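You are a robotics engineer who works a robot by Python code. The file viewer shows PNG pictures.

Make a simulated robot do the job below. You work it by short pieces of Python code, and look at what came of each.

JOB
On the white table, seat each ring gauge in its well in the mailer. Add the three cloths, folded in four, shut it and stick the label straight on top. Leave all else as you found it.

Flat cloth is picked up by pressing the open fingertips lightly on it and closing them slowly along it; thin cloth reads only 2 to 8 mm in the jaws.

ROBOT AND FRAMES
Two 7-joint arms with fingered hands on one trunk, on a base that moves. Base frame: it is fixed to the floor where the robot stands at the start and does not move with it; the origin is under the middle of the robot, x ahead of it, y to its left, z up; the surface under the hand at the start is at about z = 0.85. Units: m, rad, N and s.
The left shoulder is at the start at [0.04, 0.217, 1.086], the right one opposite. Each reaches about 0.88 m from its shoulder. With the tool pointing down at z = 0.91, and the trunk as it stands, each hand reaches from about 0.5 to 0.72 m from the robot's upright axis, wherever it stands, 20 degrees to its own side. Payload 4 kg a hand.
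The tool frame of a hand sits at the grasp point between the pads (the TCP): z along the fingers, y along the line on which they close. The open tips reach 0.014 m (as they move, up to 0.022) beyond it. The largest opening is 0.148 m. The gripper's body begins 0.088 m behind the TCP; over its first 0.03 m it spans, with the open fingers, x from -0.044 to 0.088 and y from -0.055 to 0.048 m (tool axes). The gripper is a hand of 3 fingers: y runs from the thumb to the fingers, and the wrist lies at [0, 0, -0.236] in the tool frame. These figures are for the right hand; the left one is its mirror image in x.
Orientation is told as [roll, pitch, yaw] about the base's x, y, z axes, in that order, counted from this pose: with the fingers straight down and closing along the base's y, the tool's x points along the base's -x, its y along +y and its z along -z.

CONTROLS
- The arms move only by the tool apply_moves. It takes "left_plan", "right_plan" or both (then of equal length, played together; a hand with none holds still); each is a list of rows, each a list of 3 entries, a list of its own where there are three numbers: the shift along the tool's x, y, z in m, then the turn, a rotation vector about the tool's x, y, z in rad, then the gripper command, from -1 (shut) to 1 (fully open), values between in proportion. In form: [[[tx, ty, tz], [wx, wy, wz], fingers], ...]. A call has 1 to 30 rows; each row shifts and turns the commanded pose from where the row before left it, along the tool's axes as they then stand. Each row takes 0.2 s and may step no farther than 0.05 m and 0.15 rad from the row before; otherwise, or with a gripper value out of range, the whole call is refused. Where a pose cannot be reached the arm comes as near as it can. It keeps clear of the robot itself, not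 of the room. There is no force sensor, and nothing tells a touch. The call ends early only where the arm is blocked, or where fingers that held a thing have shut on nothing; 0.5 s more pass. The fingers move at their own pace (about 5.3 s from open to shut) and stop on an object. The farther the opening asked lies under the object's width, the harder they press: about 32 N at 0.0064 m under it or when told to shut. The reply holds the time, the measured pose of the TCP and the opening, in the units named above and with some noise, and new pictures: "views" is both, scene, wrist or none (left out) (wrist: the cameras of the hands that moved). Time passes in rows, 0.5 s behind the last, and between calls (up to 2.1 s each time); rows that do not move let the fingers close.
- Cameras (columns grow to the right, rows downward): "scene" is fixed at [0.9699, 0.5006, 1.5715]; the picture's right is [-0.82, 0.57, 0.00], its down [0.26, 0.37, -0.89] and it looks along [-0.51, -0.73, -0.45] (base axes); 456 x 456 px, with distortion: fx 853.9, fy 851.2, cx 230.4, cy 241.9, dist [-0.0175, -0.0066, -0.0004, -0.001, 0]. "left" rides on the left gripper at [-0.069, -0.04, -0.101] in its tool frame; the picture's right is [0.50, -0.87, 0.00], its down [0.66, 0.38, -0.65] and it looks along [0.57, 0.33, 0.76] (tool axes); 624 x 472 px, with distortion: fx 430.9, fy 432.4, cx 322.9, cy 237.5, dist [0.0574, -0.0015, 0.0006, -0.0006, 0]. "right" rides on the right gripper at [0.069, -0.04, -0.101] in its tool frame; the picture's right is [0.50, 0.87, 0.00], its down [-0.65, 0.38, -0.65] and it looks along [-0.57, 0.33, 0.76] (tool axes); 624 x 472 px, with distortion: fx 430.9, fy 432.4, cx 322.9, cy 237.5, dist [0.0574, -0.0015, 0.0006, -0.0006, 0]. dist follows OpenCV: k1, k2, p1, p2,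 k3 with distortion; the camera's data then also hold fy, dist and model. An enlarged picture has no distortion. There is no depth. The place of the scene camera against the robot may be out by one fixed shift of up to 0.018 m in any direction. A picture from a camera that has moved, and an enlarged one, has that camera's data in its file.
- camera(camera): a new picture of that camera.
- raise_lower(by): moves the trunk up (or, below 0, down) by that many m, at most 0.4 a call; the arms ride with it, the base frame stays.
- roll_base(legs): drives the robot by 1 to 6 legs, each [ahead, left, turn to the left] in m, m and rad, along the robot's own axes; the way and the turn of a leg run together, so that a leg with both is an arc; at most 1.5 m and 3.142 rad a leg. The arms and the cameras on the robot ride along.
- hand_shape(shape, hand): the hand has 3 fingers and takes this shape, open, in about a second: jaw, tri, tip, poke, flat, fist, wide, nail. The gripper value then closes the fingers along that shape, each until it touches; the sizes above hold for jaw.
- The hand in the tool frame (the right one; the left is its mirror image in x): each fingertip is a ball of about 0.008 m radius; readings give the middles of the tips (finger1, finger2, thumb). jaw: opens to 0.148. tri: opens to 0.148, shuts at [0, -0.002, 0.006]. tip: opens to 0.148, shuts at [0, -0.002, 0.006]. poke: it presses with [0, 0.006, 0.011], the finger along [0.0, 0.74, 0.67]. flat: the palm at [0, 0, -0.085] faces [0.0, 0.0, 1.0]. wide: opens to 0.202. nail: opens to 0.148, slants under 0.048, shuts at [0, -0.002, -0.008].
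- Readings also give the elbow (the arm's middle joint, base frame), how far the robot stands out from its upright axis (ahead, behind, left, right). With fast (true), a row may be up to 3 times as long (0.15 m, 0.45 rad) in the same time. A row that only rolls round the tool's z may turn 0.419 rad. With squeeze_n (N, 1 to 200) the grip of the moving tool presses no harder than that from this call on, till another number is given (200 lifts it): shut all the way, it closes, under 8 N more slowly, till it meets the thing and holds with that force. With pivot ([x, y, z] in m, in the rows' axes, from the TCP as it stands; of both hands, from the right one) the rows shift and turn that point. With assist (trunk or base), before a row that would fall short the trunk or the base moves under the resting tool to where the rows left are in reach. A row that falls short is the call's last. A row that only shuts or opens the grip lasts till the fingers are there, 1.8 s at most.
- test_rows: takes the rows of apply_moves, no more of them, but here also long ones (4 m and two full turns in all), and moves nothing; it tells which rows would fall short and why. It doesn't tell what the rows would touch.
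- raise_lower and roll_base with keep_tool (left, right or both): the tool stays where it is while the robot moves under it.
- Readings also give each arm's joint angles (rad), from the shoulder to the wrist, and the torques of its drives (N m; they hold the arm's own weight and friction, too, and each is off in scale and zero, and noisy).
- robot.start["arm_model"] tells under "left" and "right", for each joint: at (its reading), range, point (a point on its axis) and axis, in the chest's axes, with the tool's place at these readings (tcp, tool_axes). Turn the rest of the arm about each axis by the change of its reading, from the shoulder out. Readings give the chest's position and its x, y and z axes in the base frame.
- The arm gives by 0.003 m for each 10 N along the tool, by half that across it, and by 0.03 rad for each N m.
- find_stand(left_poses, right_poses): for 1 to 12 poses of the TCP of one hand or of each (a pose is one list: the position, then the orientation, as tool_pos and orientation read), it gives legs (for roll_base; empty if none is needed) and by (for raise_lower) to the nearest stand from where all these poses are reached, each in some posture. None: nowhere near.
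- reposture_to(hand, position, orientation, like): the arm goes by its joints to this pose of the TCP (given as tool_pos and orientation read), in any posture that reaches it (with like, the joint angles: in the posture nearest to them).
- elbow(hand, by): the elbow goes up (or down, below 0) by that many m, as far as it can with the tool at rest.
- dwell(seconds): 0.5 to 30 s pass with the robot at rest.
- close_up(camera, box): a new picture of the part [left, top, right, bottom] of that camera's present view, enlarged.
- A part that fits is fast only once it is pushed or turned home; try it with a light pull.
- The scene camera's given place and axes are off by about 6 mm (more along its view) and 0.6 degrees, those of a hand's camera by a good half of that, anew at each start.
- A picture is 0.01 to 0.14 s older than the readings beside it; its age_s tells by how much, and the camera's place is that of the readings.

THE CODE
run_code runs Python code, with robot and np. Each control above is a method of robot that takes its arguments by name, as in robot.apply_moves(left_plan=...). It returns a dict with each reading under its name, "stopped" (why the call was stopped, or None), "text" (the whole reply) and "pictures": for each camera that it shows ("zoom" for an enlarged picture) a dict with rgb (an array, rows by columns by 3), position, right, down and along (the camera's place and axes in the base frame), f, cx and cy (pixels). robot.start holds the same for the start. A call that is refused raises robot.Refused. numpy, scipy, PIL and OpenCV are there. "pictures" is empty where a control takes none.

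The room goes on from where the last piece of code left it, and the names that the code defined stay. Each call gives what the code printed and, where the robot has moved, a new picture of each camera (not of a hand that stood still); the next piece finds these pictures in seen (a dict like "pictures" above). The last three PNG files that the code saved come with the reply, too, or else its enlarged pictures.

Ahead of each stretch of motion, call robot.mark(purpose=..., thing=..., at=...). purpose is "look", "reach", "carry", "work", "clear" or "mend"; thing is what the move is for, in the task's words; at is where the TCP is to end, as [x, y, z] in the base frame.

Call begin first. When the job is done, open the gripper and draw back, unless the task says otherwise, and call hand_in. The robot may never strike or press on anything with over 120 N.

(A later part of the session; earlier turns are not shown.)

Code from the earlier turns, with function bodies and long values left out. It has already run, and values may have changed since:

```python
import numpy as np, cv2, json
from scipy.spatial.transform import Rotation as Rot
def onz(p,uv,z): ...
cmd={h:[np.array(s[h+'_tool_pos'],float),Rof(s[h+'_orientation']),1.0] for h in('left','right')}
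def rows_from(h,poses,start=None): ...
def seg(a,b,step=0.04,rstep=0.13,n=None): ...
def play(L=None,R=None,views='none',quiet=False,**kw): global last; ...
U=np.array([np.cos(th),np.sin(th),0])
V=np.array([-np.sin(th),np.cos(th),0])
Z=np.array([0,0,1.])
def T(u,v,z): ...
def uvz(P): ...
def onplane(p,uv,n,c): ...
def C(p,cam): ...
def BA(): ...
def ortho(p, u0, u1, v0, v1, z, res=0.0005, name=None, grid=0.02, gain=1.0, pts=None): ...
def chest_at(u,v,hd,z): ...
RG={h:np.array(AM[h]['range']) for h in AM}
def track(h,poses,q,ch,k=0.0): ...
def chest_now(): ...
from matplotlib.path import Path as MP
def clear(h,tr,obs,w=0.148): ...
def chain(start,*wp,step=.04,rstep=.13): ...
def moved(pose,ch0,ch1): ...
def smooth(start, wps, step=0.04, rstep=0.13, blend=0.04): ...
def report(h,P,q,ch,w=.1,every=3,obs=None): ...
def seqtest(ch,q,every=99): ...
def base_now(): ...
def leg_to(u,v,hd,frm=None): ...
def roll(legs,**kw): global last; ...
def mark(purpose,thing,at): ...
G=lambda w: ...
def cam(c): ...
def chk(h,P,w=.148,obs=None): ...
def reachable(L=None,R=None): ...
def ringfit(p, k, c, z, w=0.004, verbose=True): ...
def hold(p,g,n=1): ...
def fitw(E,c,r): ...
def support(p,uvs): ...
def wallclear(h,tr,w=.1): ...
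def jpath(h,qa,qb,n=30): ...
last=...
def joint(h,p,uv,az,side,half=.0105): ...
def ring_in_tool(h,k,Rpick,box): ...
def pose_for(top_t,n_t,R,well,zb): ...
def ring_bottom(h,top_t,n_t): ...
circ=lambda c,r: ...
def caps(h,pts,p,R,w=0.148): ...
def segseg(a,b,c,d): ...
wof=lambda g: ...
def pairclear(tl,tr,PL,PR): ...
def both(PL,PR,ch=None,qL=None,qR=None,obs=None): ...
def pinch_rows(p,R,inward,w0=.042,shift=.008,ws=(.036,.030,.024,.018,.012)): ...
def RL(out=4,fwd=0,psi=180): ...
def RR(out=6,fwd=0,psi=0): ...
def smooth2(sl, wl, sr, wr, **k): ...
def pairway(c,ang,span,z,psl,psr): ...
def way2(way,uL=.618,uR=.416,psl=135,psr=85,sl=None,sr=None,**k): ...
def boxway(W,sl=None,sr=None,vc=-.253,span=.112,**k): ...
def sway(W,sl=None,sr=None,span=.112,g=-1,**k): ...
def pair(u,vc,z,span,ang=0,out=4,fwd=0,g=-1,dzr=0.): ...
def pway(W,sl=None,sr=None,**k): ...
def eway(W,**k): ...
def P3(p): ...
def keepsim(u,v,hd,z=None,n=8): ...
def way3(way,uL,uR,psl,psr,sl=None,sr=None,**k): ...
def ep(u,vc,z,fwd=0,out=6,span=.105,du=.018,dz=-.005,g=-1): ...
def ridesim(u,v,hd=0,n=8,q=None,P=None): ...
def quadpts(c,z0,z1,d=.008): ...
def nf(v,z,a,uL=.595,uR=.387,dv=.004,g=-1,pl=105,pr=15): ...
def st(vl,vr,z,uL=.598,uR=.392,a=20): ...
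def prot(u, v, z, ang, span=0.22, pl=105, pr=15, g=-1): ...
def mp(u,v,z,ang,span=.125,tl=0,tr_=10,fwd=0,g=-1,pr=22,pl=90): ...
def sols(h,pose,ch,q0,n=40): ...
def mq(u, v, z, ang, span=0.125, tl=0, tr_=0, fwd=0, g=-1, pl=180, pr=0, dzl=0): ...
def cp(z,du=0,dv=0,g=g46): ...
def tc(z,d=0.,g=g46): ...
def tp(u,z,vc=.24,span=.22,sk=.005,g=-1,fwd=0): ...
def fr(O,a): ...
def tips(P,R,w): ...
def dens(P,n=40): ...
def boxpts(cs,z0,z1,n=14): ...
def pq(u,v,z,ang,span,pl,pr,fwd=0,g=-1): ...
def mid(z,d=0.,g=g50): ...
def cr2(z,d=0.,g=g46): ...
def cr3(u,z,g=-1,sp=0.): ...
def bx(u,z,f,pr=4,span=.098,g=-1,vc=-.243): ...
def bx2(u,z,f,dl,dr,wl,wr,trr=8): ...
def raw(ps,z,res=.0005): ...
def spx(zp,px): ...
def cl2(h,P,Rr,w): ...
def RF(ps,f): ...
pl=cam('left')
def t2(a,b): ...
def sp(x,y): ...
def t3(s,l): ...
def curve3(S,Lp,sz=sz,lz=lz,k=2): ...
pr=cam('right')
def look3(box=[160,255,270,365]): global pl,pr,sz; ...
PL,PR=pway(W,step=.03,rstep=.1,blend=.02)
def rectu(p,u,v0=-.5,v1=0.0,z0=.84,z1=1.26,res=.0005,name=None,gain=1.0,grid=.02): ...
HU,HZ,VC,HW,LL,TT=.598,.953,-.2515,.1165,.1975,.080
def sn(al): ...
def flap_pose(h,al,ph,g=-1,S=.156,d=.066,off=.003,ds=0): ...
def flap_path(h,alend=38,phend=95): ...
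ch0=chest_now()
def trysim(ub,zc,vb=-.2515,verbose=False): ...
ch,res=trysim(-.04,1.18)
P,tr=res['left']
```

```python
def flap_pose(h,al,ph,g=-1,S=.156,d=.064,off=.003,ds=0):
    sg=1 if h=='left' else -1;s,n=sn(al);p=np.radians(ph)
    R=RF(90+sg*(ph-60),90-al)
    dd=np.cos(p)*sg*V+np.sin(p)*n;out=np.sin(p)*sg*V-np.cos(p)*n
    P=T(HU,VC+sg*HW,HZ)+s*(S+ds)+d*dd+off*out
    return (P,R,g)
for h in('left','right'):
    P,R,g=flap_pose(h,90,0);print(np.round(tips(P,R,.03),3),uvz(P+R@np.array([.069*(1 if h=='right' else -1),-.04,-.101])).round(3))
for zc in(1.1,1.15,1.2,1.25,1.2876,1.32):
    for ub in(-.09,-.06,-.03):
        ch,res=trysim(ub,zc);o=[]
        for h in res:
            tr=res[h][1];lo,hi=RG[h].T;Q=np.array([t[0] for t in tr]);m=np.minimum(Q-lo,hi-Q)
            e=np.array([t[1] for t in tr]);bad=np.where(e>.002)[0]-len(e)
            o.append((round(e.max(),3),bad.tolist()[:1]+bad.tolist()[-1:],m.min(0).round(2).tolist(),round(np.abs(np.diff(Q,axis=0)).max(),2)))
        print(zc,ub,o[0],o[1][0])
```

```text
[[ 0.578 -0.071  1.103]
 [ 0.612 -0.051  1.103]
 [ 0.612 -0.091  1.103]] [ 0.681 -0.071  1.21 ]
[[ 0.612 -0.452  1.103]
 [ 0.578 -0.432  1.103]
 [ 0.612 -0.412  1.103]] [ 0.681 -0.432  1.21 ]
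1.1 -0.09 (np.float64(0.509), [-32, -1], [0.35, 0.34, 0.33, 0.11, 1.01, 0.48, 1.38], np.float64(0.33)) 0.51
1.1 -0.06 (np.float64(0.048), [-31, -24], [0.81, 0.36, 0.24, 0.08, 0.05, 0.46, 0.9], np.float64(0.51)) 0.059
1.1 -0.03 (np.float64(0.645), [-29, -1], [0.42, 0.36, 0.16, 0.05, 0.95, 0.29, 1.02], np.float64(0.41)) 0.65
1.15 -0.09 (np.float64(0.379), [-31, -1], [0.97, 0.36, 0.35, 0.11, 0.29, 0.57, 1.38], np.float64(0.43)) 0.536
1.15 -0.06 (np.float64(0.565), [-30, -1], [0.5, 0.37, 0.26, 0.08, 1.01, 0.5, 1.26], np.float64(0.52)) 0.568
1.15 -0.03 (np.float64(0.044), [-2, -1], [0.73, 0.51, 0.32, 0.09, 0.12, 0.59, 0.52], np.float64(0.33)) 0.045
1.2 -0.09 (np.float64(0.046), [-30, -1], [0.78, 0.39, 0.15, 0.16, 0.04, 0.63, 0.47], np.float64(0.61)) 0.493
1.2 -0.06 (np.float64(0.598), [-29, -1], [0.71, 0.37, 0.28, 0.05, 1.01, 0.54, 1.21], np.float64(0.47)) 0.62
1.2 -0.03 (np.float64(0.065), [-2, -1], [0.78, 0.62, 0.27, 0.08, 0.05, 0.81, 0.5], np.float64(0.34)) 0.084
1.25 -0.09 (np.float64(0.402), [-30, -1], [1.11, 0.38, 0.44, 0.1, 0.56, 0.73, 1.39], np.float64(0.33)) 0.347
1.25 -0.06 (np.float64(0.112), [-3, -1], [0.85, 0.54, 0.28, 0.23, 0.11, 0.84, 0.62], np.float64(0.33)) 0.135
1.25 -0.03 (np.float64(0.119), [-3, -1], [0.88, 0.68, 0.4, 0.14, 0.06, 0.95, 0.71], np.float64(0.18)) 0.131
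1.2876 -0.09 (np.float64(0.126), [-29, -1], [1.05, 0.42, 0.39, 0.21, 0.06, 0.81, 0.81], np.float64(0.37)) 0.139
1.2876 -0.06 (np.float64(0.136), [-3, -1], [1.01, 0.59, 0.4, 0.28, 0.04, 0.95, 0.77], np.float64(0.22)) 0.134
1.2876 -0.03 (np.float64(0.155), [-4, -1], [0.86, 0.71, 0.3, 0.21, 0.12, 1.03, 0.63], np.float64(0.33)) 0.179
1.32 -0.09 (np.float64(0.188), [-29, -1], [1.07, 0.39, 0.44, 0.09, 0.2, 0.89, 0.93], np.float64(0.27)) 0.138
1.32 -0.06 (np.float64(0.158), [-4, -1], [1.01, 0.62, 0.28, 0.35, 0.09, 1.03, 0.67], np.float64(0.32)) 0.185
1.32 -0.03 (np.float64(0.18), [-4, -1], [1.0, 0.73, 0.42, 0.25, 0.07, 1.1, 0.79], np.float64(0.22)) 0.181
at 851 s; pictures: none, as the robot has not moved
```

```python
def trysim(ub,zc,vb=-.2515,alend=38,hs=('left','right')):
    ch=chest_at(ub+.007,vb,0,zc);res={}
    for h in hs:
        a=moved(cmd[h],ch0,ch);b=flap_pose(h,90,0,d=.115,ds=-.005)
        a0=flap_pose(h,90,0,d=.115,ds=-.03);a0=(a0[0]-U*.07,a0[1],-1)
        P=seg(a,a0,.03,.1)+seg(a0,b,.03)+seg(b,flap_pose(h,90,0),.02)+flap_path(h,alend)
        tr=track(h,P,last[h+'_joint angles'],ch);res[h]=(P,tr)
    return ch,res
for zc in(1.04,1.08,1.12,1.16):
    for ub in(-.06,-.045,-.03,-.015,0.0):
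        ch,res=trysim(ub,zc,hs=('left',));o=[]
        for h in res:
            tr=res[h][1];lo,hi=RG[h].T;Q=np.array([t[0] for t in tr]);m=np.minimum(Q-lo,hi-Q)
            e=np.array([t[1] for t in tr]);bad=np.where(e>.002)[0]-len(e)
            o.append((float(round(e.max(),3)),bad.tolist()[:1]+bad.tolist()[-1:],m.min(0).round(2).tolist(),Q[-26].round(2).tolist(),Q[-1].round(2).tolist()))
        print(zc,ub,o[0])
```

```text
1.04 -0.06 (0.492, [-30, -1], [0.19, 0.32, 0.22, 0.12, 1.01, 0.29, 1.18], [2.13, 0.09, -2.28, 0.37, -1.7, 2.41, -1.77], [2.77, -0.08, -2.34, 0.15, -1.75, 2.56, -0.22])
1.04 -0.045 (0.502, [-30, -1], [0.18, 0.33, 0.13, 0.07, 1.0, 0.2, 0.98], [2.12, 0.04, -2.33, 0.31, -1.67, 2.44, -1.79], [2.79, -0.07, -2.44, 0.1, -1.74, 2.66, -0.35])
1.04 -0.03 (0.557, [-29, -1], [0.17, 0.34, 0.21, 0.06, 0.91, 0.15, 1.2], [2.14, 0.09, -2.17, 0.41, -1.81, 2.45, -1.73], [2.8, -0.07, -2.36, 0.1, -1.95, 2.71, -0.82])
1.04 -0.015 (0.601, [-27, -1], [0.14, 0.33, 0.1, 0.06, 0.97, 0.15, 0.95], [2.12, -0.0, -2.4, 0.19, -1.75, 2.6, -1.97], [2.82, -0.07, -2.46, 0.1, -1.89, 2.71, -1.03])
1.04 0.0 (0.051, [-2, -1], [0.38, 0.52, 0.31, 0.13, 0.55, 0.49, 0.63], [2.21, 0.12, -2.24, 0.53, -1.67, 2.37, -1.63], [2.59, 0.32, -2.22, 2.38, -2.31, 1.28, 2.38])
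1.08 -0.06 (0.028, [-29, -23], [0.74, 0.43, 0.26, 0.09, 0.16, 0.47, 0.85], [2.05, 0.03, -2.3, 0.26, -1.67, 2.38, -1.77], [2.19, 0.49, -2.03, 2.42, -2.7, 1.68, 2.15])
1.08 -0.045 (0.394, [-29, -1], [0.76, 0.36, 0.29, 0.12, 0.19, 0.36, 1.19], [2.06, 0.05, -2.21, 0.31, -1.76, 2.38, -1.73], [2.03, -0.04, -1.0, 0.16, -2.67, 1.64, 0.29])
1.08 -0.03 (0.021, [-1, -1], [0.68, 0.42, 0.26, 0.07, 0.23, 0.43, 0.73], [2.06, 0.02, -2.3, 0.25, -1.71, 2.43, -1.81], [2.28, 0.42, -2.1, 2.45, -2.63, 1.61, 2.27])
1.08 -0.015 (0.046, [-2, -1], [0.52, 0.56, 0.29, 0.11, 0.34, 0.62, 0.52], [2.15, 0.16, -2.17, 0.61, -1.66, 2.24, -1.5], [2.45, 0.29, -2.27, 2.4, -2.52, 1.34, 2.48])
1.08 0.0 (0.046, [-2, -1], [0.5, 0.63, 0.31, 0.06, 0.35, 0.69, 0.49], [2.18, 0.22, -2.13, 0.78, -1.65, 2.18, -1.37], [2.47, 0.28, -2.25, 2.45, -2.52, 1.37, 2.51])
1.12 -0.06 (0.014, [-29, -25], [0.77, 0.43, 0.34, 0.07, 0.06, 0.55, 0.64], [1.99, 0.06, -2.16, 0.32, -1.74, 2.27, -1.65], [2.19, 0.4, -2.21, 2.45, -2.81, 1.6, 2.36])
1.12 -0.045 (0.018, [-1, -1], [0.72, 0.45, 0.31, 0.08, 0.1, 0.59, 0.56], [2.01, 0.05, -2.22, 0.33, -1.68, 2.27, -1.66], [2.24, 0.34, -2.26, 2.43, -2.77, 1.53, 2.44])
1.12 -0.03 (0.04, [-2, -1], [0.6, 0.57, 0.17, 0.11, 0.17, 0.72, 0.35], [2.08, 0.17, -2.14, 0.63, -1.65, 2.14, -1.42], [2.37, 0.21, -2.4, 2.4, -2.7, 1.33, 2.65])
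1.12 -0.015 (0.04, [-2, -1], [0.59, 0.59, 0.17, 0.06, 0.16, 0.78, 0.32], [2.11, 0.24, -2.1, 0.8, -1.65, 2.08, -1.3], [2.38, 0.19, -2.39, 2.45, -2.71, 1.37, 2.69])
1.12 0.0 (0.064, [-3, -1], [0.5, 0.47, 0.09, 0.1, 0.21, 0.82, 0.16], [2.14, 0.29, -2.07, 0.93, -1.64, 2.05, -1.2], [2.47, 0.07, -2.48, 2.41, -2.65, 1.2, 2.84])
1.16 -0.06 (0.032, [-1, -1], [0.81, 0.41, 0.35, 0.11, 0.05, 0.63, 0.63], [1.91, 0.01, -2.21, 0.21, -1.69, 2.24, -1.69], [2.16, 0.35, -2.21, 2.41, -2.81, 1.6, 2.37])
1.16 -0.045 (0.041, [-1, -1], [0.79, 0.57, 0.39, 0.07, 0.08, 0.8, 0.62], [2.0, 0.17, -2.12, 0.61, -1.65, 2.06, -1.38], [2.17, 0.34, -2.18, 2.45, -2.79, 1.65, 2.38])
1.16 -0.03 (0.053, [-2, -1], [0.73, 0.64, 0.32, 0.08, 0.12, 0.86, 0.58], [2.04, 0.24, -2.08, 0.79, -1.65, 2.0, -1.26], [2.24, 0.34, -2.25, 2.43, -2.74, 1.54, 2.42])
1.16 -0.015 (0.069, [-3, -1], [0.67, 0.67, 0.26, 0.11, 0.17, 0.9, 0.48], [2.06, 0.29, -2.06, 0.93, -1.65, 1.97, -1.16], [2.3, 0.27, -2.31, 2.4, -2.69, 1.44, 2.52])
1.16 0.0 (0.068, [-3, -1], [0.66, 0.65, 0.26, 0.06, 0.16, 0.92, 0.44], [2.08, 0.34, -2.04, 1.04, -1.65, 1.94, -1.08], [2.31, 0.25, -2.3, 2.45, -2.7, 1.47, 2.56])
at 851 s; pictures: none, as the robot has not moved
```

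```python
def lean(p,dl): return (p[0],Rot.from_rotvec(-V*np.radians(dl)).as_matrix()@p[1],p[2])
DL=13
def flap_path(h,alend=38,phend=95):
    out=[]
    for t in np.linspace(0,1,17)[1:]:
        out.append(lean(flap_pose(h,90-12*t**1.5,phend*t),DL*max(0,1-t/.8)))
    for a in np.linspace(78,alend,10)[1:]: out.append(flap_pose(h,a,phend))
    return out
def trysim(ub,zc,vb=-.2515,alend=38,hs=('left','right')):
    ch=chest_at(ub+.007,vb,0,zc);res={}
    for h in hs:
        a=moved(cmd[h],ch0,ch);b=lean(flap_pose(h,90,0,d=.115,ds=-.005),DL)
        a0=lean(flap_pose(h,90,0,d=.115,ds=-.03),DL);a0=(a0[0]-U*.07,a0[1],-1)
        P=seg(a,a0,.03,.1)+seg(a0,b,.03)+seg(b,lean(flap_pose(h,90,0),DL),.02)+flap_path(h,alend)
        tr=track(h,P,last[h+'_joint angles'],ch);res[h]=(P,tr)
    return ch,res
for zc in(1.12,1.16,1.2,1.24):
    for ub in(-.11,-.095,-.08,-.065):
        ch,res=trysim(ub,zc,hs=('left',));o=[]
        for h in res:
            tr=res[h][1];lo,hi=RG[h].T;Q=np.array([t[0] for t in tr]);m=np.minimum(Q-lo,hi-Q)
            e=np.array([t[1] for t in tr]);bad=np.where(e>.002)[0]-len(e)
            o.append((float(round(e.max(),3)),bad.tolist()[:1]+bad.tolist()[-1:],m.min(0).round(2).tolist(),Q[-26].round(2).tolist(),Q[-1].round(2).tolist()))
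        print(zc,ub,o[0])
```

```text
1.12 -0.11 (0.385, [-29, -1], [0.87, 0.34, 0.33, 0.05, 0.45, 0.6, 1.41], [1.96, 0.03, -2.11, 0.24, -1.67, 1.97, -1.52], [2.04, -0.06, -1.27, 0.08, -2.32, 1.57, 0.11])
1.12 -0.095 (0.0, [], [0.83, 0.52, 0.39, 0.19, 0.08, 0.96, 0.75], [2.01, 0.12, -2.05, 0.47, -1.68, 1.9, -1.36], [2.14, 0.44, -2.18, 2.33, -2.79, 1.54, 2.25])
1.12 -0.08 (0.0, [], [0.82, 0.61, 0.39, 0.14, 0.06, 1.0, 0.72], [2.05, 0.21, -2.03, 0.7, -1.69, 1.84, -1.21], [2.15, 0.43, -2.18, 2.38, -2.8, 1.58, 2.28])
1.12 -0.065 (0.0, [], [0.8, 0.67, 0.39, 0.08, 0.05, 1.02, 0.69], [2.09, 0.27, -2.01, 0.85, -1.69, 1.81, -1.11], [2.16, 0.42, -2.18, 2.43, -2.81, 1.63, 2.31])
1.16 -0.11 (0.033, [-1, -1], [0.87, 0.51, 0.38, 0.29, 0.1, 1.03, 0.76], [1.93, 0.1, -2.04, 0.43, -1.68, 1.83, -1.35], [2.1, 0.41, -2.18, 2.22, -2.76, 1.48, 2.24])
1.16 -0.095 (0.033, [-1, -1], [0.86, 0.6, 0.38, 0.23, 0.08, 1.08, 0.74], [1.98, 0.2, -2.01, 0.68, -1.69, 1.77, -1.19], [2.11, 0.4, -2.18, 2.28, -2.78, 1.52, 2.27])
1.16 -0.08 (0.033, [-1, -1], [0.85, 0.67, 0.38, 0.18, 0.07, 1.09, 0.71], [2.01, 0.27, -2.0, 0.84, -1.7, 1.74, -1.08], [2.12, 0.39, -2.19, 2.33, -2.8, 1.57, 2.3])
1.16 -0.065 (0.032, [-1, -1], [0.83, 0.72, 0.38, 0.12, 0.05, 1.1, 0.67], [2.04, 0.32, -1.99, 0.97, -1.71, 1.72, -1.0], [2.13, 0.37, -2.19, 2.39, -2.81, 1.61, 2.33])
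1.2 -0.11 (0.079, [-2, -1], [0.9, 0.58, 0.4, 0.36, 0.16, 1.14, 0.82], [1.9, 0.18, -2.0, 0.62, -1.69, 1.71, -1.19], [2.07, 0.4, -2.17, 2.13, -2.7, 1.42, 2.18])
1.2 -0.095 (0.078, [-2, -1], [0.88, 0.65, 0.4, 0.3, 0.14, 1.16, 0.79], [1.93, 0.25, -2.0, 0.8, -1.7, 1.67, -1.07], [2.08, 0.39, -2.17, 2.19, -2.72, 1.47, 2.21])
1.2 -0.08 (0.077, [-2, -1], [0.87, 0.71, 0.39, 0.24, 0.12, 1.17, 0.76], [1.96, 0.31, -1.99, 0.94, -1.72, 1.65, -0.98], [2.1, 0.39, -2.17, 2.25, -2.75, 1.51, 2.25])
1.2 -0.065 (0.076, [-2, -1], [0.86, 0.75, 0.39, 0.19, 0.1, 1.17, 0.72], [1.98, 0.35, -1.99, 1.05, -1.73, 1.63, -0.91], [2.11, 0.38, -2.17, 2.31, -2.77, 1.56, 2.28])
1.24 -0.11 (0.08, [-2, -1], [1.0, 0.62, 0.37, 0.37, 0.05, 1.23, 0.77], [1.85, 0.22, -1.99, 0.72, -1.71, 1.61, -1.08], [1.97, 0.37, -2.2, 2.09, -2.81, 1.43, 2.23])
1.24 -0.095 (0.091, [-2, -1], [0.97, 0.68, 0.38, 0.32, 0.07, 1.23, 0.77], [1.88, 0.28, -1.99, 0.87, -1.72, 1.59, -0.98], [2.0, 0.37, -2.19, 2.14, -2.8, 1.47, 2.23])
1.24 -0.08 (0.089, [-2, -1], [0.95, 0.73, 0.36, 0.26, 0.04, 1.24, 0.72], [1.9, 0.33, -1.99, 1.0, -1.73, 1.57, -0.9], [2.02, 0.35, -2.21, 2.2, -2.82, 1.51, 2.28])
1.24 -0.065 (0.09, [-2, -1], [0.86, 0.74, 0.25, 0.21, 0.05, 1.23, 0.59], [1.92, 0.37, -1.99, 1.11, -1.75, 1.55, -0.83], [2.11, 0.34, -2.32, 2.27, -2.81, 1.44, 2.42])
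at 851 s; pictures: none, as the robot has not moved
```

```python
def tuck_pt(al,be,t,v=VC,off=0):
    s,n=sn(al);b=np.radians(be);e=np.cos(b)*s+np.sin(b)*n;ni=-np.sin(b)*s+np.cos(b)*n
    return T(HU,v,HZ)+LL*s+t*e-off*ni,e,ni
def tuck_pose(al,be,fing=0,g=-1,t=.055,v=-.152,yaw=0):
    P,e,ni=tuck_pt(al,be,t,v,.003)
    zt=-V*np.cos(np.radians(yaw))-e*np.sin(np.radians(yaw));y=-ni;x=np.cross(y,zt)
    R=np.c_[x,y,zt]@Rot.from_euler('z',np.radians(fing)).as_matrix()
    return (P,R,g)
ch,res=trysim(-.08,1.15,alend=42)
PLs,trL=res['left'];print([round(max(t[1] for t in res[h][1]),4) for h in res],trL[-1][0].round(2))
for fing in(0,120,-120):
    a=PLs[-1];b=flap_pose('left',42,95,ds=.04);b=(b[0]+V*.02,b[1],-1);c=tuck_pose(42,0,fing,v=-.08)
    P=seg(a,b,.02)+seg(b,c,.03,.1)+seg(c,tuck_pose(42,0,fing),.02)+[tuck_pose(42-10*t,68*t,fing) for t in np.linspace(0,1,12)]
    tr=track('left',P,trL[-1][0],ch);Q=np.array([t[0] for t in tr]);lo,hi=RG['left'].T
    print(fing,len(P),round(max(t[1] for t in tr),4),np.minimum(Q-lo,hi-Q).min(0).round(2),Q[-12].round(2),Q[-1].round(2),uvz(tr[-1][2][3]).round(2),np.degrees(np.linalg.norm(Rot.from_matrix(b[1].T@c[1]).as_rotvec())).round())
```

```text
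[0.0001, 0.0001] [ 2.02  0.49 -2.05  2.33 -2.78  1.65  2.11]
0 47 0.0 [0.86 0.92 0.53 0.07 0.1  1.18 0.84] [ 1.34  0.97 -1.32  1.74 -0.45  0.96  2.16] [ 0.89  0.94 -1.    1.79 -0.71  0.99  0.79] [0.16 0.25 1.02] 155.0
120 36 0.0 [0.86 0.92 0.53 0.06 0.1  1.18 0.9 ] [ 1.35  0.97 -1.34  1.74 -0.44  0.96  0.06] [ 0.9   0.94 -1.01  1.79 -0.7   0.99 -1.31] [0.16 0.25 1.02] 93.0
-120 41 0.0686 [0.68 0.92 0.32 0.07 0.08 1.18 0.06] [ 0.92  0.78 -0.62  1.74 -1.08  1.19 -1.63] [ 0.51  0.52 -0.17  1.87 -1.56  1.5  -2.94] [0.15 0.11 0.87] 123.0
at 851 s; pictures: none, as the robot has not moved
```

```python
ch,qL,qR=keepsim(-.08,-.2515,0,1.15)
mark('reach','mailer side flaps',flap_pose('left',90,0)[0])
last=robot.raise_lower(by=-.138,keep_tool='both');print(last['stopped'],last['chest position'],uvz(last['left_tool_pos']),uvz(last['right_tool_pos']))
if not last['stopped']:
    r=roll([leg_to(-.08,-.2515,0)],keep_tool='both');print(r['left_joint angles'],r['right_joint angles'])
```

```text
[(0.0, 0.0, 0.067), (0.0, 0.0, 0.067), (0.0, 0.0, 0.067), (0.0, 0.0, 0.067), (0.0, 0.0, 0.067), (0.0, 0.0, 0.067), (0.0, 0.0, 0.067), (0.0, 0.0, 0.067)]
[ 1.97  0.33 -1.87  1.48 -1.8   1.75  0.46] [ 2.02  0.35 -1.95  1.49 -1.75  1.57  0.9 ]
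None [-0.2136, -0.2218, 1.1518] [ 0.4715 -0.1657  1.0317] [ 0.4945 -0.3459  1.0305]
t 855.1 stopped None base [-0.0795 -0.2524  0.    ] hd -0.02870881977581696 [-0.1621, -0.2092, -0.354] chest [-0.074  -0.2525  1.152 ]
left [ 0.4698 -0.1668  1.0314] [-4.5837 -2.2918 84.9869]
right [ 0.4932 -0.3466  1.03  ] [-9.2819 -3.3805 72.3246]
[1.986, 0.335, -1.866, 1.494, -1.796, 1.742, 0.464] [2.035, 0.354, -1.963, 1.506, -1.728, 1.553, 0.915]
at 855 s; pictures: scene
```

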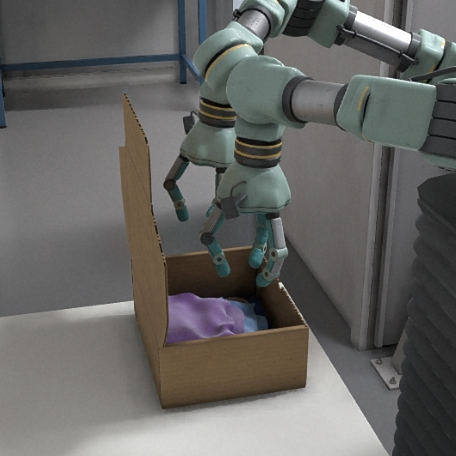

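```python
from matplotlib.path import Path as MP
FL=[(0,.004),(.01,.004),(.03,.012),(.045,.025),(.06,.042),(.088,.084),(.088,.162),(0,.193)]
_d,_s=np.meshgrid(np.arange(0,.0881,.004),np.arange(0,.2,.004));_m=MP(FL).contains_points(np.c_[_d.ravel(),_s.ravel()],radius=.002)|MP(FL).contains_points(np.c_[_d.ravel(),_s.ravel()],radius=-.002);FLP=np.c_[_d.ravel(),_s.ravel()][_m]
def boxpts(al=90,phl=0,phr=0,be=0,parts='wlft'):
    s,n=sn(al);H=T(HU,VC,HZ);o=[]
    if 'w' in parts:
        for u in np.arange(.397,.6,.005):
            for z in np.arange(.855,.9521,.008):
                for v in(-.122,-.13,-.372,-.38):o.append(T(u,v,z))
        for v in np.arange(-.38,-.12,.005):
            for z in np.arange(.855,.9521,.008): o+=[T(.397,v,z),T(.598,v,z)]
    if 'l' in parts: o+=[H+s*a+V*b for a in np.linspace(0,LL,34) for b in np.linspace(-HW,HW,40)]
    if 'f' in parts:
        for sg,ph in((1,phl),(-1,phr)):
            p=np.radians(ph);o+=list(H+sg*HW*V+FLP[:,1:2]*s+FLP[:,0:1]*(np.cos(p)*sg*V+np.sin(p)*n))
    if 't' in parts:
        b=np.radians(be);e=np.cos(b)*s+np.sin(b)*n;o+=[H+s*LL+e*a+V*c for a in np.linspace(0,TT,17) for c in np.linspace(-.112,.112,45)]
    return np.array(o)
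W=[]
def appr(h):
    sg=1 if h=='left' else -1;g=G(.045)
    f=lambda **k:lean(flap_pose(h,90,0,g=g,**k),DL)
    a=f(d=.075,ds=.042,off=.007);b=(a[0]-U*.085-Z*.012,a[1],g);c=(a[0]-U*.012,a[1],g)
    return [b,c,f(d=.07,ds=.022,off=.007),f(ds=0,off=.007)]
aL,aR=appr('left'),appr('right')
PL,PR=pway(list(zip(aL,aR)),step=.03,rstep=.14,blend=.008)
OB=boxpts();o=both(PL,PR,obs=OB)
for h,P,tr in(('left',PL,o[0]),('right',PR,o[1])): print([clear(h,[t],OB,.045)[:2] for t in tr])
print(robot.test_rows(left_plan=rows_from('left',PL),right_plan=rows_from('right',PR))['text'])
```

```text
Traceback (most recent call last):
  File "code324", line 1, in <module>
    from matplotlib.path import Path as MP
ModuleNotFoundError: No module named 'matplotlib'
at 855 s; pictures: none, as the robot has not moved
```

```python
FL=[(0,.004),(.01,.004),(.03,.012),(.045,.025),(.06,.042),(.088,.084)]
FLP=np.array([(d,s) for d in np.linspace(0,.088,23) for s in np.linspace(np.interp(d,*zip(*FL)),.193-d*.031/.088,40)])
def boxpts(al=90,phl=0,phr=0,be=0,parts='wlft'):
    s,n=sn(al);H=T(HU,VC,HZ);o=[]
    if 'w' in parts:
        for u in np.arange(.397,.6,.005):
            for z in np.linspace(.855,.952,12):
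                for v in(-.122,-.13,-.372,-.38):o.append(T(u,v,z))
        for v in np.arange(-.38,-.12,.005):
            for z in np.linspace(.855,.952,12): o+=[T(.397,v,z),T(.598,v,z)]
    if 'l' in parts: o+=[H+s*a+V*b for a in np.linspace(0,LL,34) for b in np.linspace(-HW,HW,40)]
    if 'f' in parts:
        for sg,ph in((1,phl),(-1,phr)):
            p=np.radians(ph);o+=list(H+sg*HW*V+FLP[:,1:2]*s+FLP[:,0:1]*(np.cos(p)*sg*V+np.sin(p)*n))
    if 't' in parts:
        b=np.radians(be);e=np.cos(b)*s+np.sin(b)*n;o+=[H+s*LL+e*a+V*c for a in np.linspace(0,TT,17) for c in np.linspace(-.112,.112,45)]
    return np.array(o)
def appr(h):
    sg=1 if h=='left' else -1;g=G(.045)
    f=lambda **k:lean(flap_pose(h,90,0,g=g,**k),DL)
    a=f(d=.075,ds=.042,off=.007);b=(a[0]-U*.085-Z*.012,a[1],g);c=(a[0]-U*.012,a[1],g)
    return [b,c,f(d=.07,ds=.022,off=.007),f(ds=0,off=.007)]
aL,aR=appr('left'),appr('right')
PL,PR=pway(list(zip(aL,aR)),step=.03,rstep=.14,blend=.008)
OB=boxpts();o=both(PL,PR,obs=OB)
for h,P,tr in(('left',PL,o[0]),('right',PR,o[1])): print([clear(h,[t],OB,.045)[:2] for t in tr])
print(robot.test_rows(left_plan=rows_from('left',PL),right_plan=rows_from('right',PR))['text'])
```

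```text
left rows 16 err 0.0001 box (0.007, 'fing', 12) wall (0.23, 'cam', 14) q [ 2.01  0.24 -2.    0.77 -1.71  1.77 -1.14] elb [0.29 0.03 1.3 ]
right rows 16 err 0.0001 box (0.007, 'fing', 12) wall (0.23, 'cam', 14) q [ 2.04  0.23 -2.09  0.77 -1.6   1.72 -1.14] elb [ 0.29 -0.53  1.3 ]
pair (0.08, 'prox', 'prox', 0)
[(0.063, 'prox'), (0.06, 'cam'), (0.058, 'cam'), (0.056, 'prox'), (0.054, 'prox'), (0.052, 'prox'), (0.051, 'prox'), (0.051, 'prox'), (0.052, 'prox'), (0.054, 'fing'), (0.042, 'fing'), (0.018, 'fing'), (0.007, 'fing'), (0.01, 'fing'), (0.012, 'fing'), (0.012, 'fing')]
[(0.046, 'prox'), (0.043, 'prox'), (0.041, 'prox'), (0.039, 'prox'), (0.038, 'prox'), (0.038, 'prox'), (0.039, 'prox'), (0.043, 'prox'), (0.048, 'prox'), (0.052, 'fing'), (0.042, 'fing'), (0.018, 'fing'), (0.007, 'fing'), (0.01, 'fing'), (0.012, 'fing'), (0.012, 'fing')]
every row is in reach
left fingertips at the last pose, as now bent (base frame): [[0.569, -0.256, 1.107], [0.516, -0.267, 1.096], [0.549, -0.307, 1.106]]
right fingertips at the last pose, as now bent (base frame): [[0.425, -0.642, 1.106], [0.395, -0.607, 1.097], [0.441, -0.599, 1.106]]
at 855 s; pictures: scene
```

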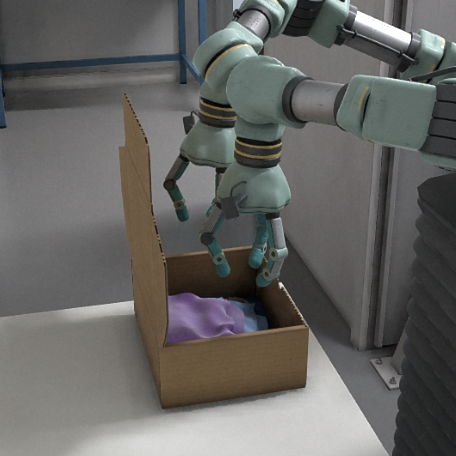

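```python
r=play(PL,PR);look3([70,90,260,280])
```

```text
Traceback (most recent call last):
  File "code326", line 1, in <module>
    r=play(PL,PR);look3([70,90,260,280])
  File "code3", line 46, in play
    r=robot.apply_moves(**a);last=r
Refused: row 8 steps farther than a row can; nothing moved
at 855 s; pictures: scene
```

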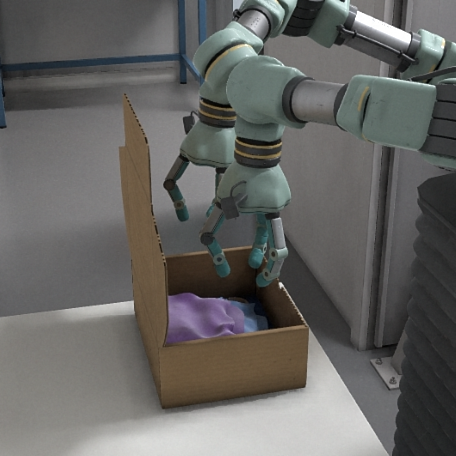

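```python
PL,PR=pway(list(zip(aL,aR)),step=.03,rstep=.125,blend=.008)
o=both(PL,PR,obs=OB)
r=play(PL,PR);look3([70,90,260,280])
```

```text
left rows 18 err 0.0001 box (0.008, 'fing', 14) wall (0.23, 'cam', 16) q [ 2.01  0.24 -2.    0.77 -1.71  1.77 -1.14] elb [0.29 0.03 1.3 ]
right rows 18 err 0.0002 box (0.008, 'fing', 14) wall (0.23, 'cam', 16) q [ 2.04  0.23 -2.09  0.77 -1.6   1.72 -1.14] elb [ 0.29 -0.53  1.3 ]
pair (0.078, 'prox', 'prox', 0)
t 859.3 stopped None
left [0.544, -0.277, 1.1091] [ -6.7 -11.1  10.6] w 0.0447 err [ 0.0012 -0.0005  0.0001] q [2.023, 0.26, -1.991, 0.799, -1.71, 1.77, -1.117]
right [0.4185, -0.6148, 1.1093] [ -6.5  11.2 129.1] w 0.0441 err [0.001  0.0003 0.0003] q [2.051, 0.243, -2.075, 0.801, -1.618, 1.728, -1.114]
at 859 s; pictures: scene, right, left, a.png, b.png, c.png
```

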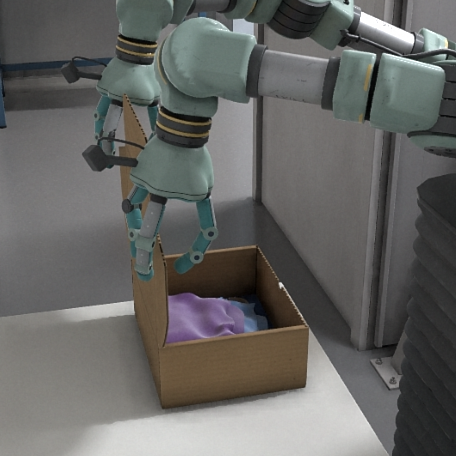

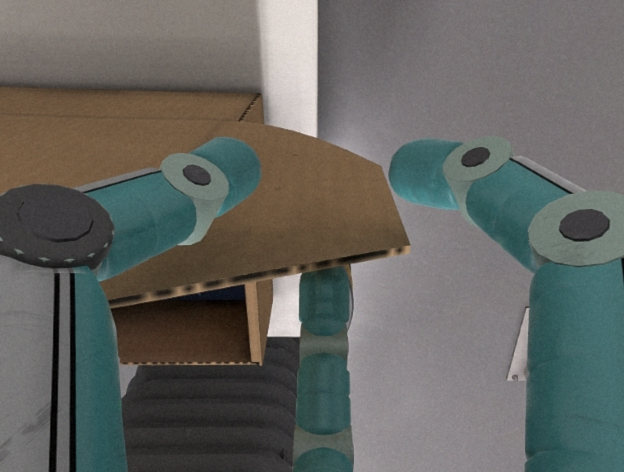

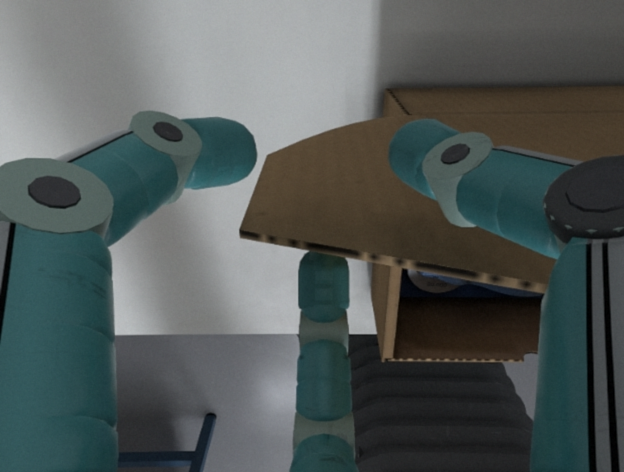

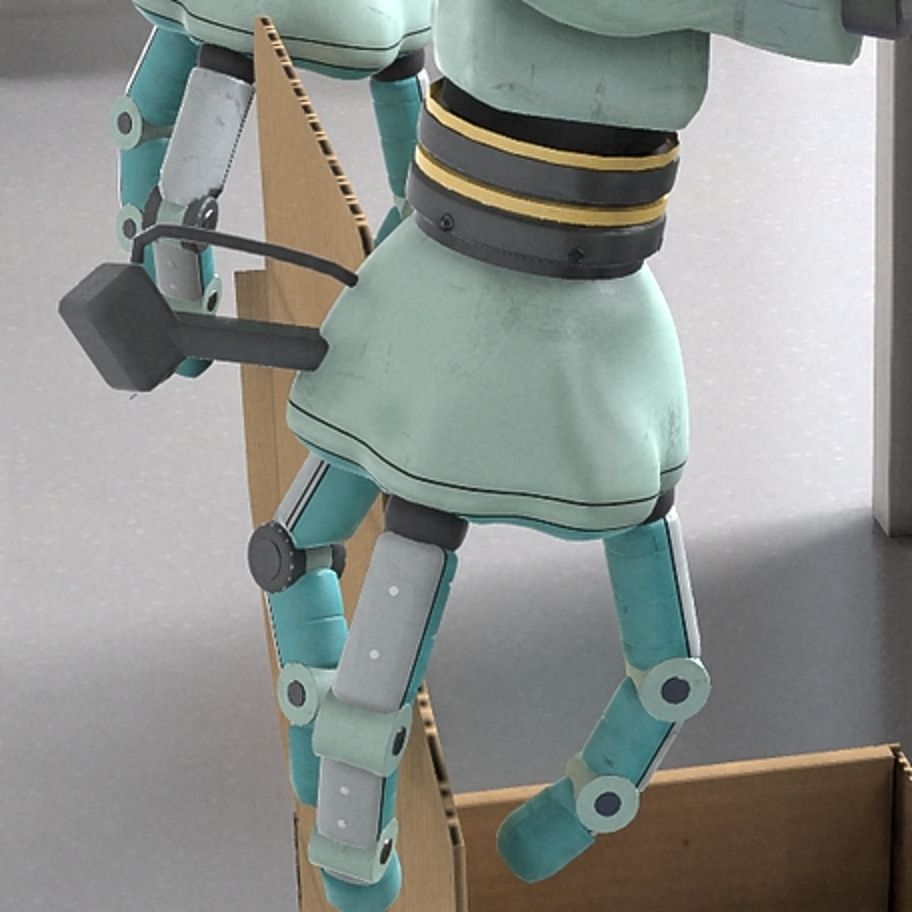

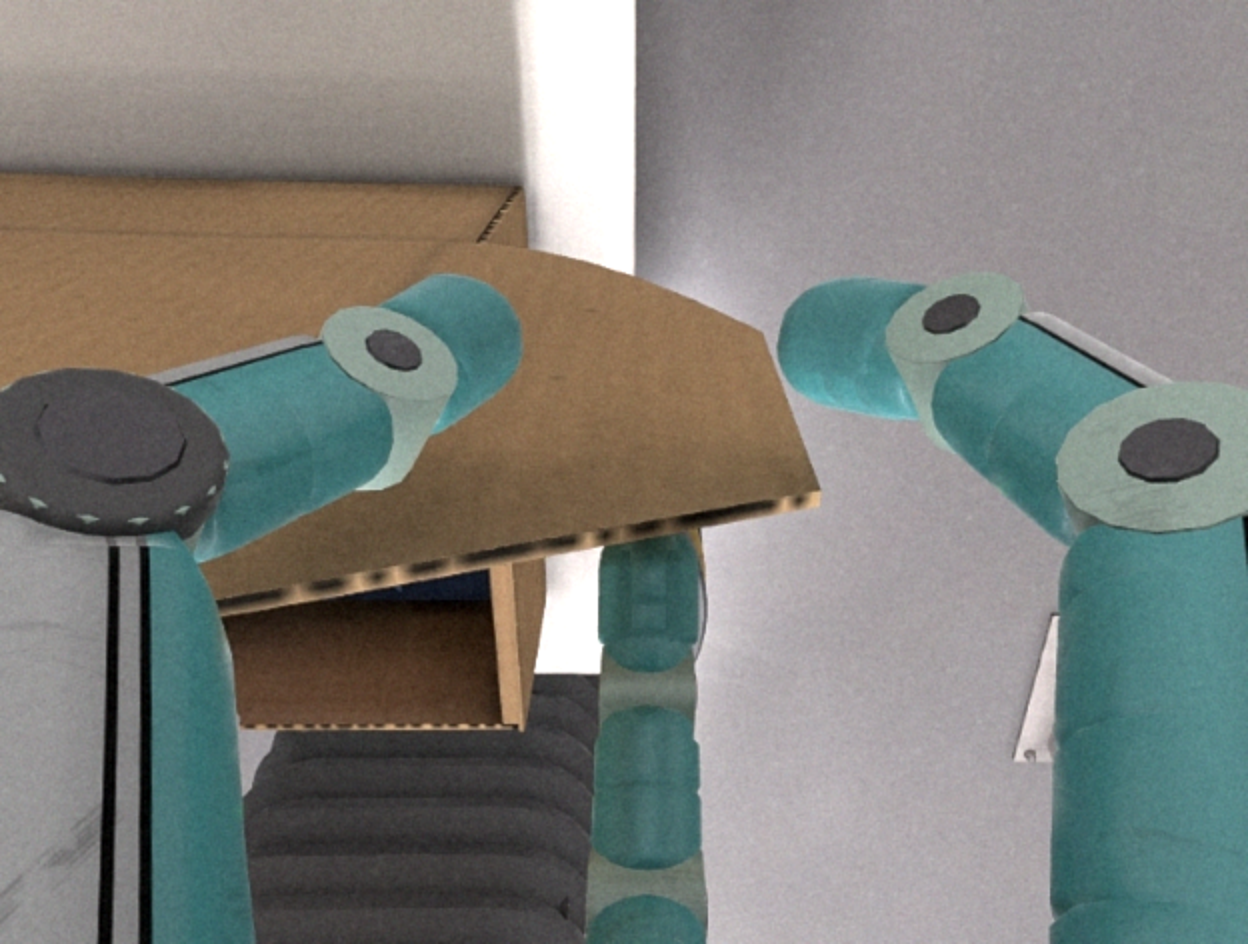

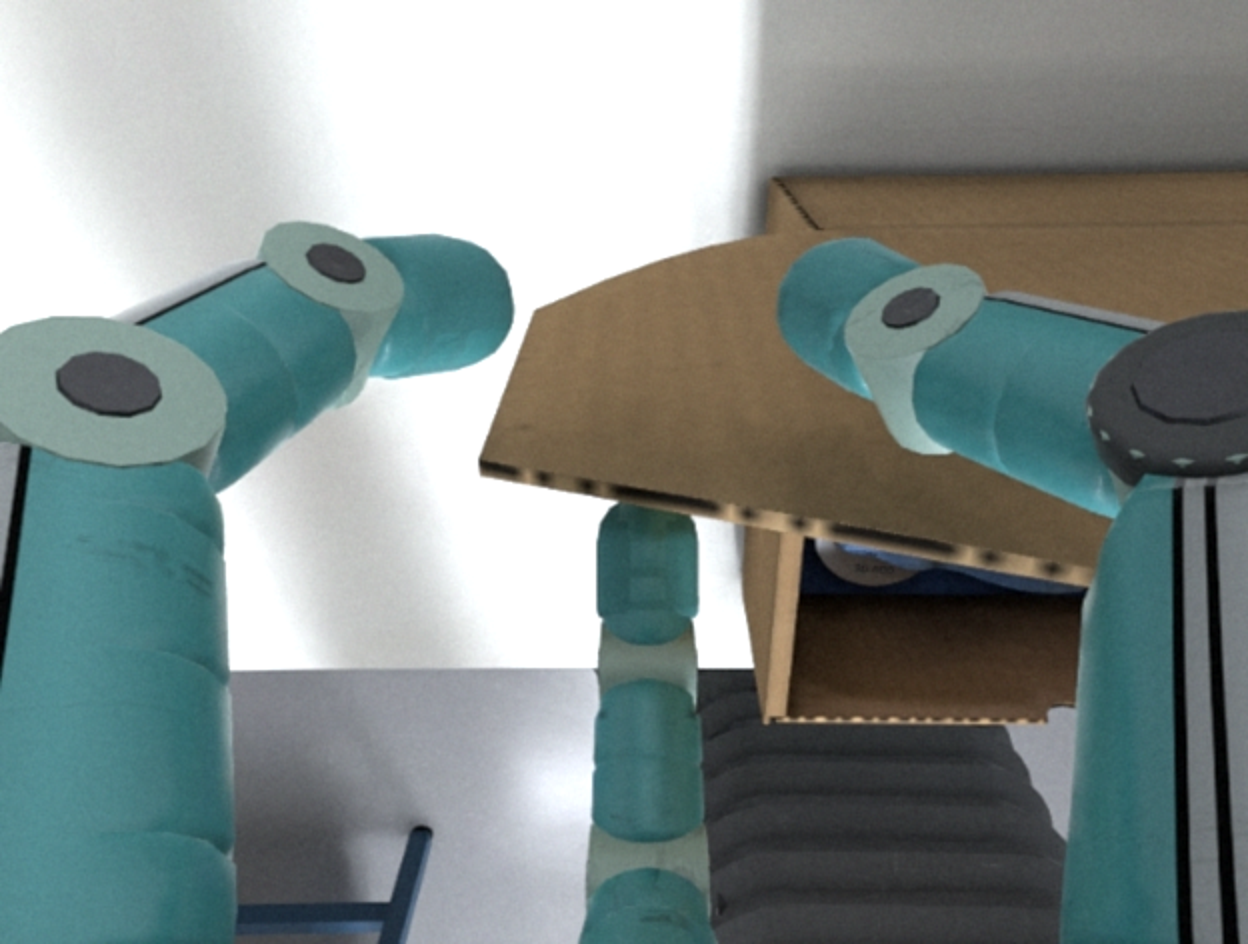

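```python
for nm,p,pts in(('left',pl,dict(tip=(481,466),tip2=(536,311),foot=(776,178),foot2=(1240,171),hinge=(820,229),hinge2=(1240,222),rimF=(785,717))),('right',pr,dict(tip=(819,497),tip2=(763,333),foot=(522,187),foot2=(10,174),hinge=(478,241),hinge2=(10,229),rimF=(502,726)))):
    for pp,l in((p,'raw'),(C(p,nm),'cal')):
        o={}
        for k,px in pts.items():
            px=np.array(px)/2
            if k.startswith('foot'):o[k]=uvz(onz(pp,px,.85))
            elif k=='rimF':o[k]=uvz(onz(pp,px,.952))
            else:o[k]=uvz(onplane(pp,px,U,.598 if k=='tip' else .600))
        print(nm,l,{k:v.round(4).tolist() for k,v in o.items()})
```

```text
left raw {'tip': [0.598, -0.0456, 1.1019], 'tip2': [0.6, -0.0462, 1.0259], 'foot': [0.6021, -0.1265, 0.85], 'foot2': [0.6031, -0.3135, 0.85], 'hinge': [0.6, -0.1296, 0.9362], 'hinge2': [0.6, -0.2667, 0.9308], 'rimF': [0.4033, -0.1316, 0.952]}
left cal {'tip': [0.598, -0.0458, 1.1082], 'tip2': [0.6, -0.0463, 1.0365], 'foot': [0.5986, -0.1249, 0.85], 'foot2': [0.5998, -0.3118, 0.85], 'hinge': [0.6, -0.1252, 0.9516], 'hinge2': [0.6, -0.2555, 0.9458], 'rimF': [0.399, -0.1306, 0.952]}
right raw {'tip': [0.598, -0.4576, 1.1137], 'tip2': [0.6, -0.4575, 1.0446], 'foot': [0.5974, -0.3806, 0.85], 'foot2': [0.5992, -0.1756, 0.85], 'hinge': [0.6, -0.381, 0.9588], 'hinge2': [0.6, -0.2393, 0.9516], 'rimF': [0.3972, -0.3719, 0.952]}
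right cal {'tip': [0.598, -0.4592, 1.1098], 'tip2': [0.6, -0.4592, 1.0377], 'foot': [0.5992, -0.3813, 0.85], 'foot2': [0.5996, -0.1759, 0.85], 'hinge': [0.6, -0.38, 0.9508], 'hinge2': [0.6, -0.2367, 0.9475], 'rimF': [0.3983, -0.3737, 0.952]}
at 859 s; pictures: none, as the robot has not moved
```

```python
HZ,VC,HW=.951,-.2524,.118
flap_pose.__defaults__=(-1,.154,.064,.003,0)
a=[lean(flap_pose(h,90,0),DL) for h in('left','right')]
ws=[.039,.033,.027,.021,.015,.009]
PL=[(p[0],p[1],G(w)) for p,w in zip(seg(cmd['left'],a[0],n=6),ws)]+[a[0]]*2
PR=[(p[0],p[1],G(w)) for p,w in zip(seg(cmd['right'],a[1],n=6),ws)]+[a[1]]*2
r=play(PL,PR,squeeze_n=15);look3([70,90,260,280])
FP={h:flap_path(h,42) for h in('left','right')}
t=robot.test_rows(left_plan=rows_from('left',FP['left']),right_plan=rows_from('right',FP['right']));print(t['text'])
```

```text
t 863.7 stopped None
left [0.5405, -0.2743, 1.1048] [ -6.7 -11.   10.6] w 0.0139 err [ 0.0013  0.0002 -0.0002] q [2.026, 0.283, -1.986, 0.85, -1.714, 1.754, -1.084]
right [0.4144, -0.6152, 1.1049] [ -6.5  11.1 129.1] w 0.0142 err [ 0.0014  0.0007 -0.0001] q [2.053, 0.264, -2.072, 0.848, -1.621, 1.71, -1.084]
every row is in reach
left fingertips at the last pose, as now bent (base frame): [[0.367, -0.276, 1.001], [0.366, -0.291, 1.005], [0.376, -0.279, 1.01]]
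right fingertips at the last pose, as now bent (base frame): [[0.284, -0.501, 1.001], [0.292, -0.49, 1.004], [0.292, -0.505, 1.01]]
at 864 s; pictures: scene, right, left, a.png, b.png, c.png
```

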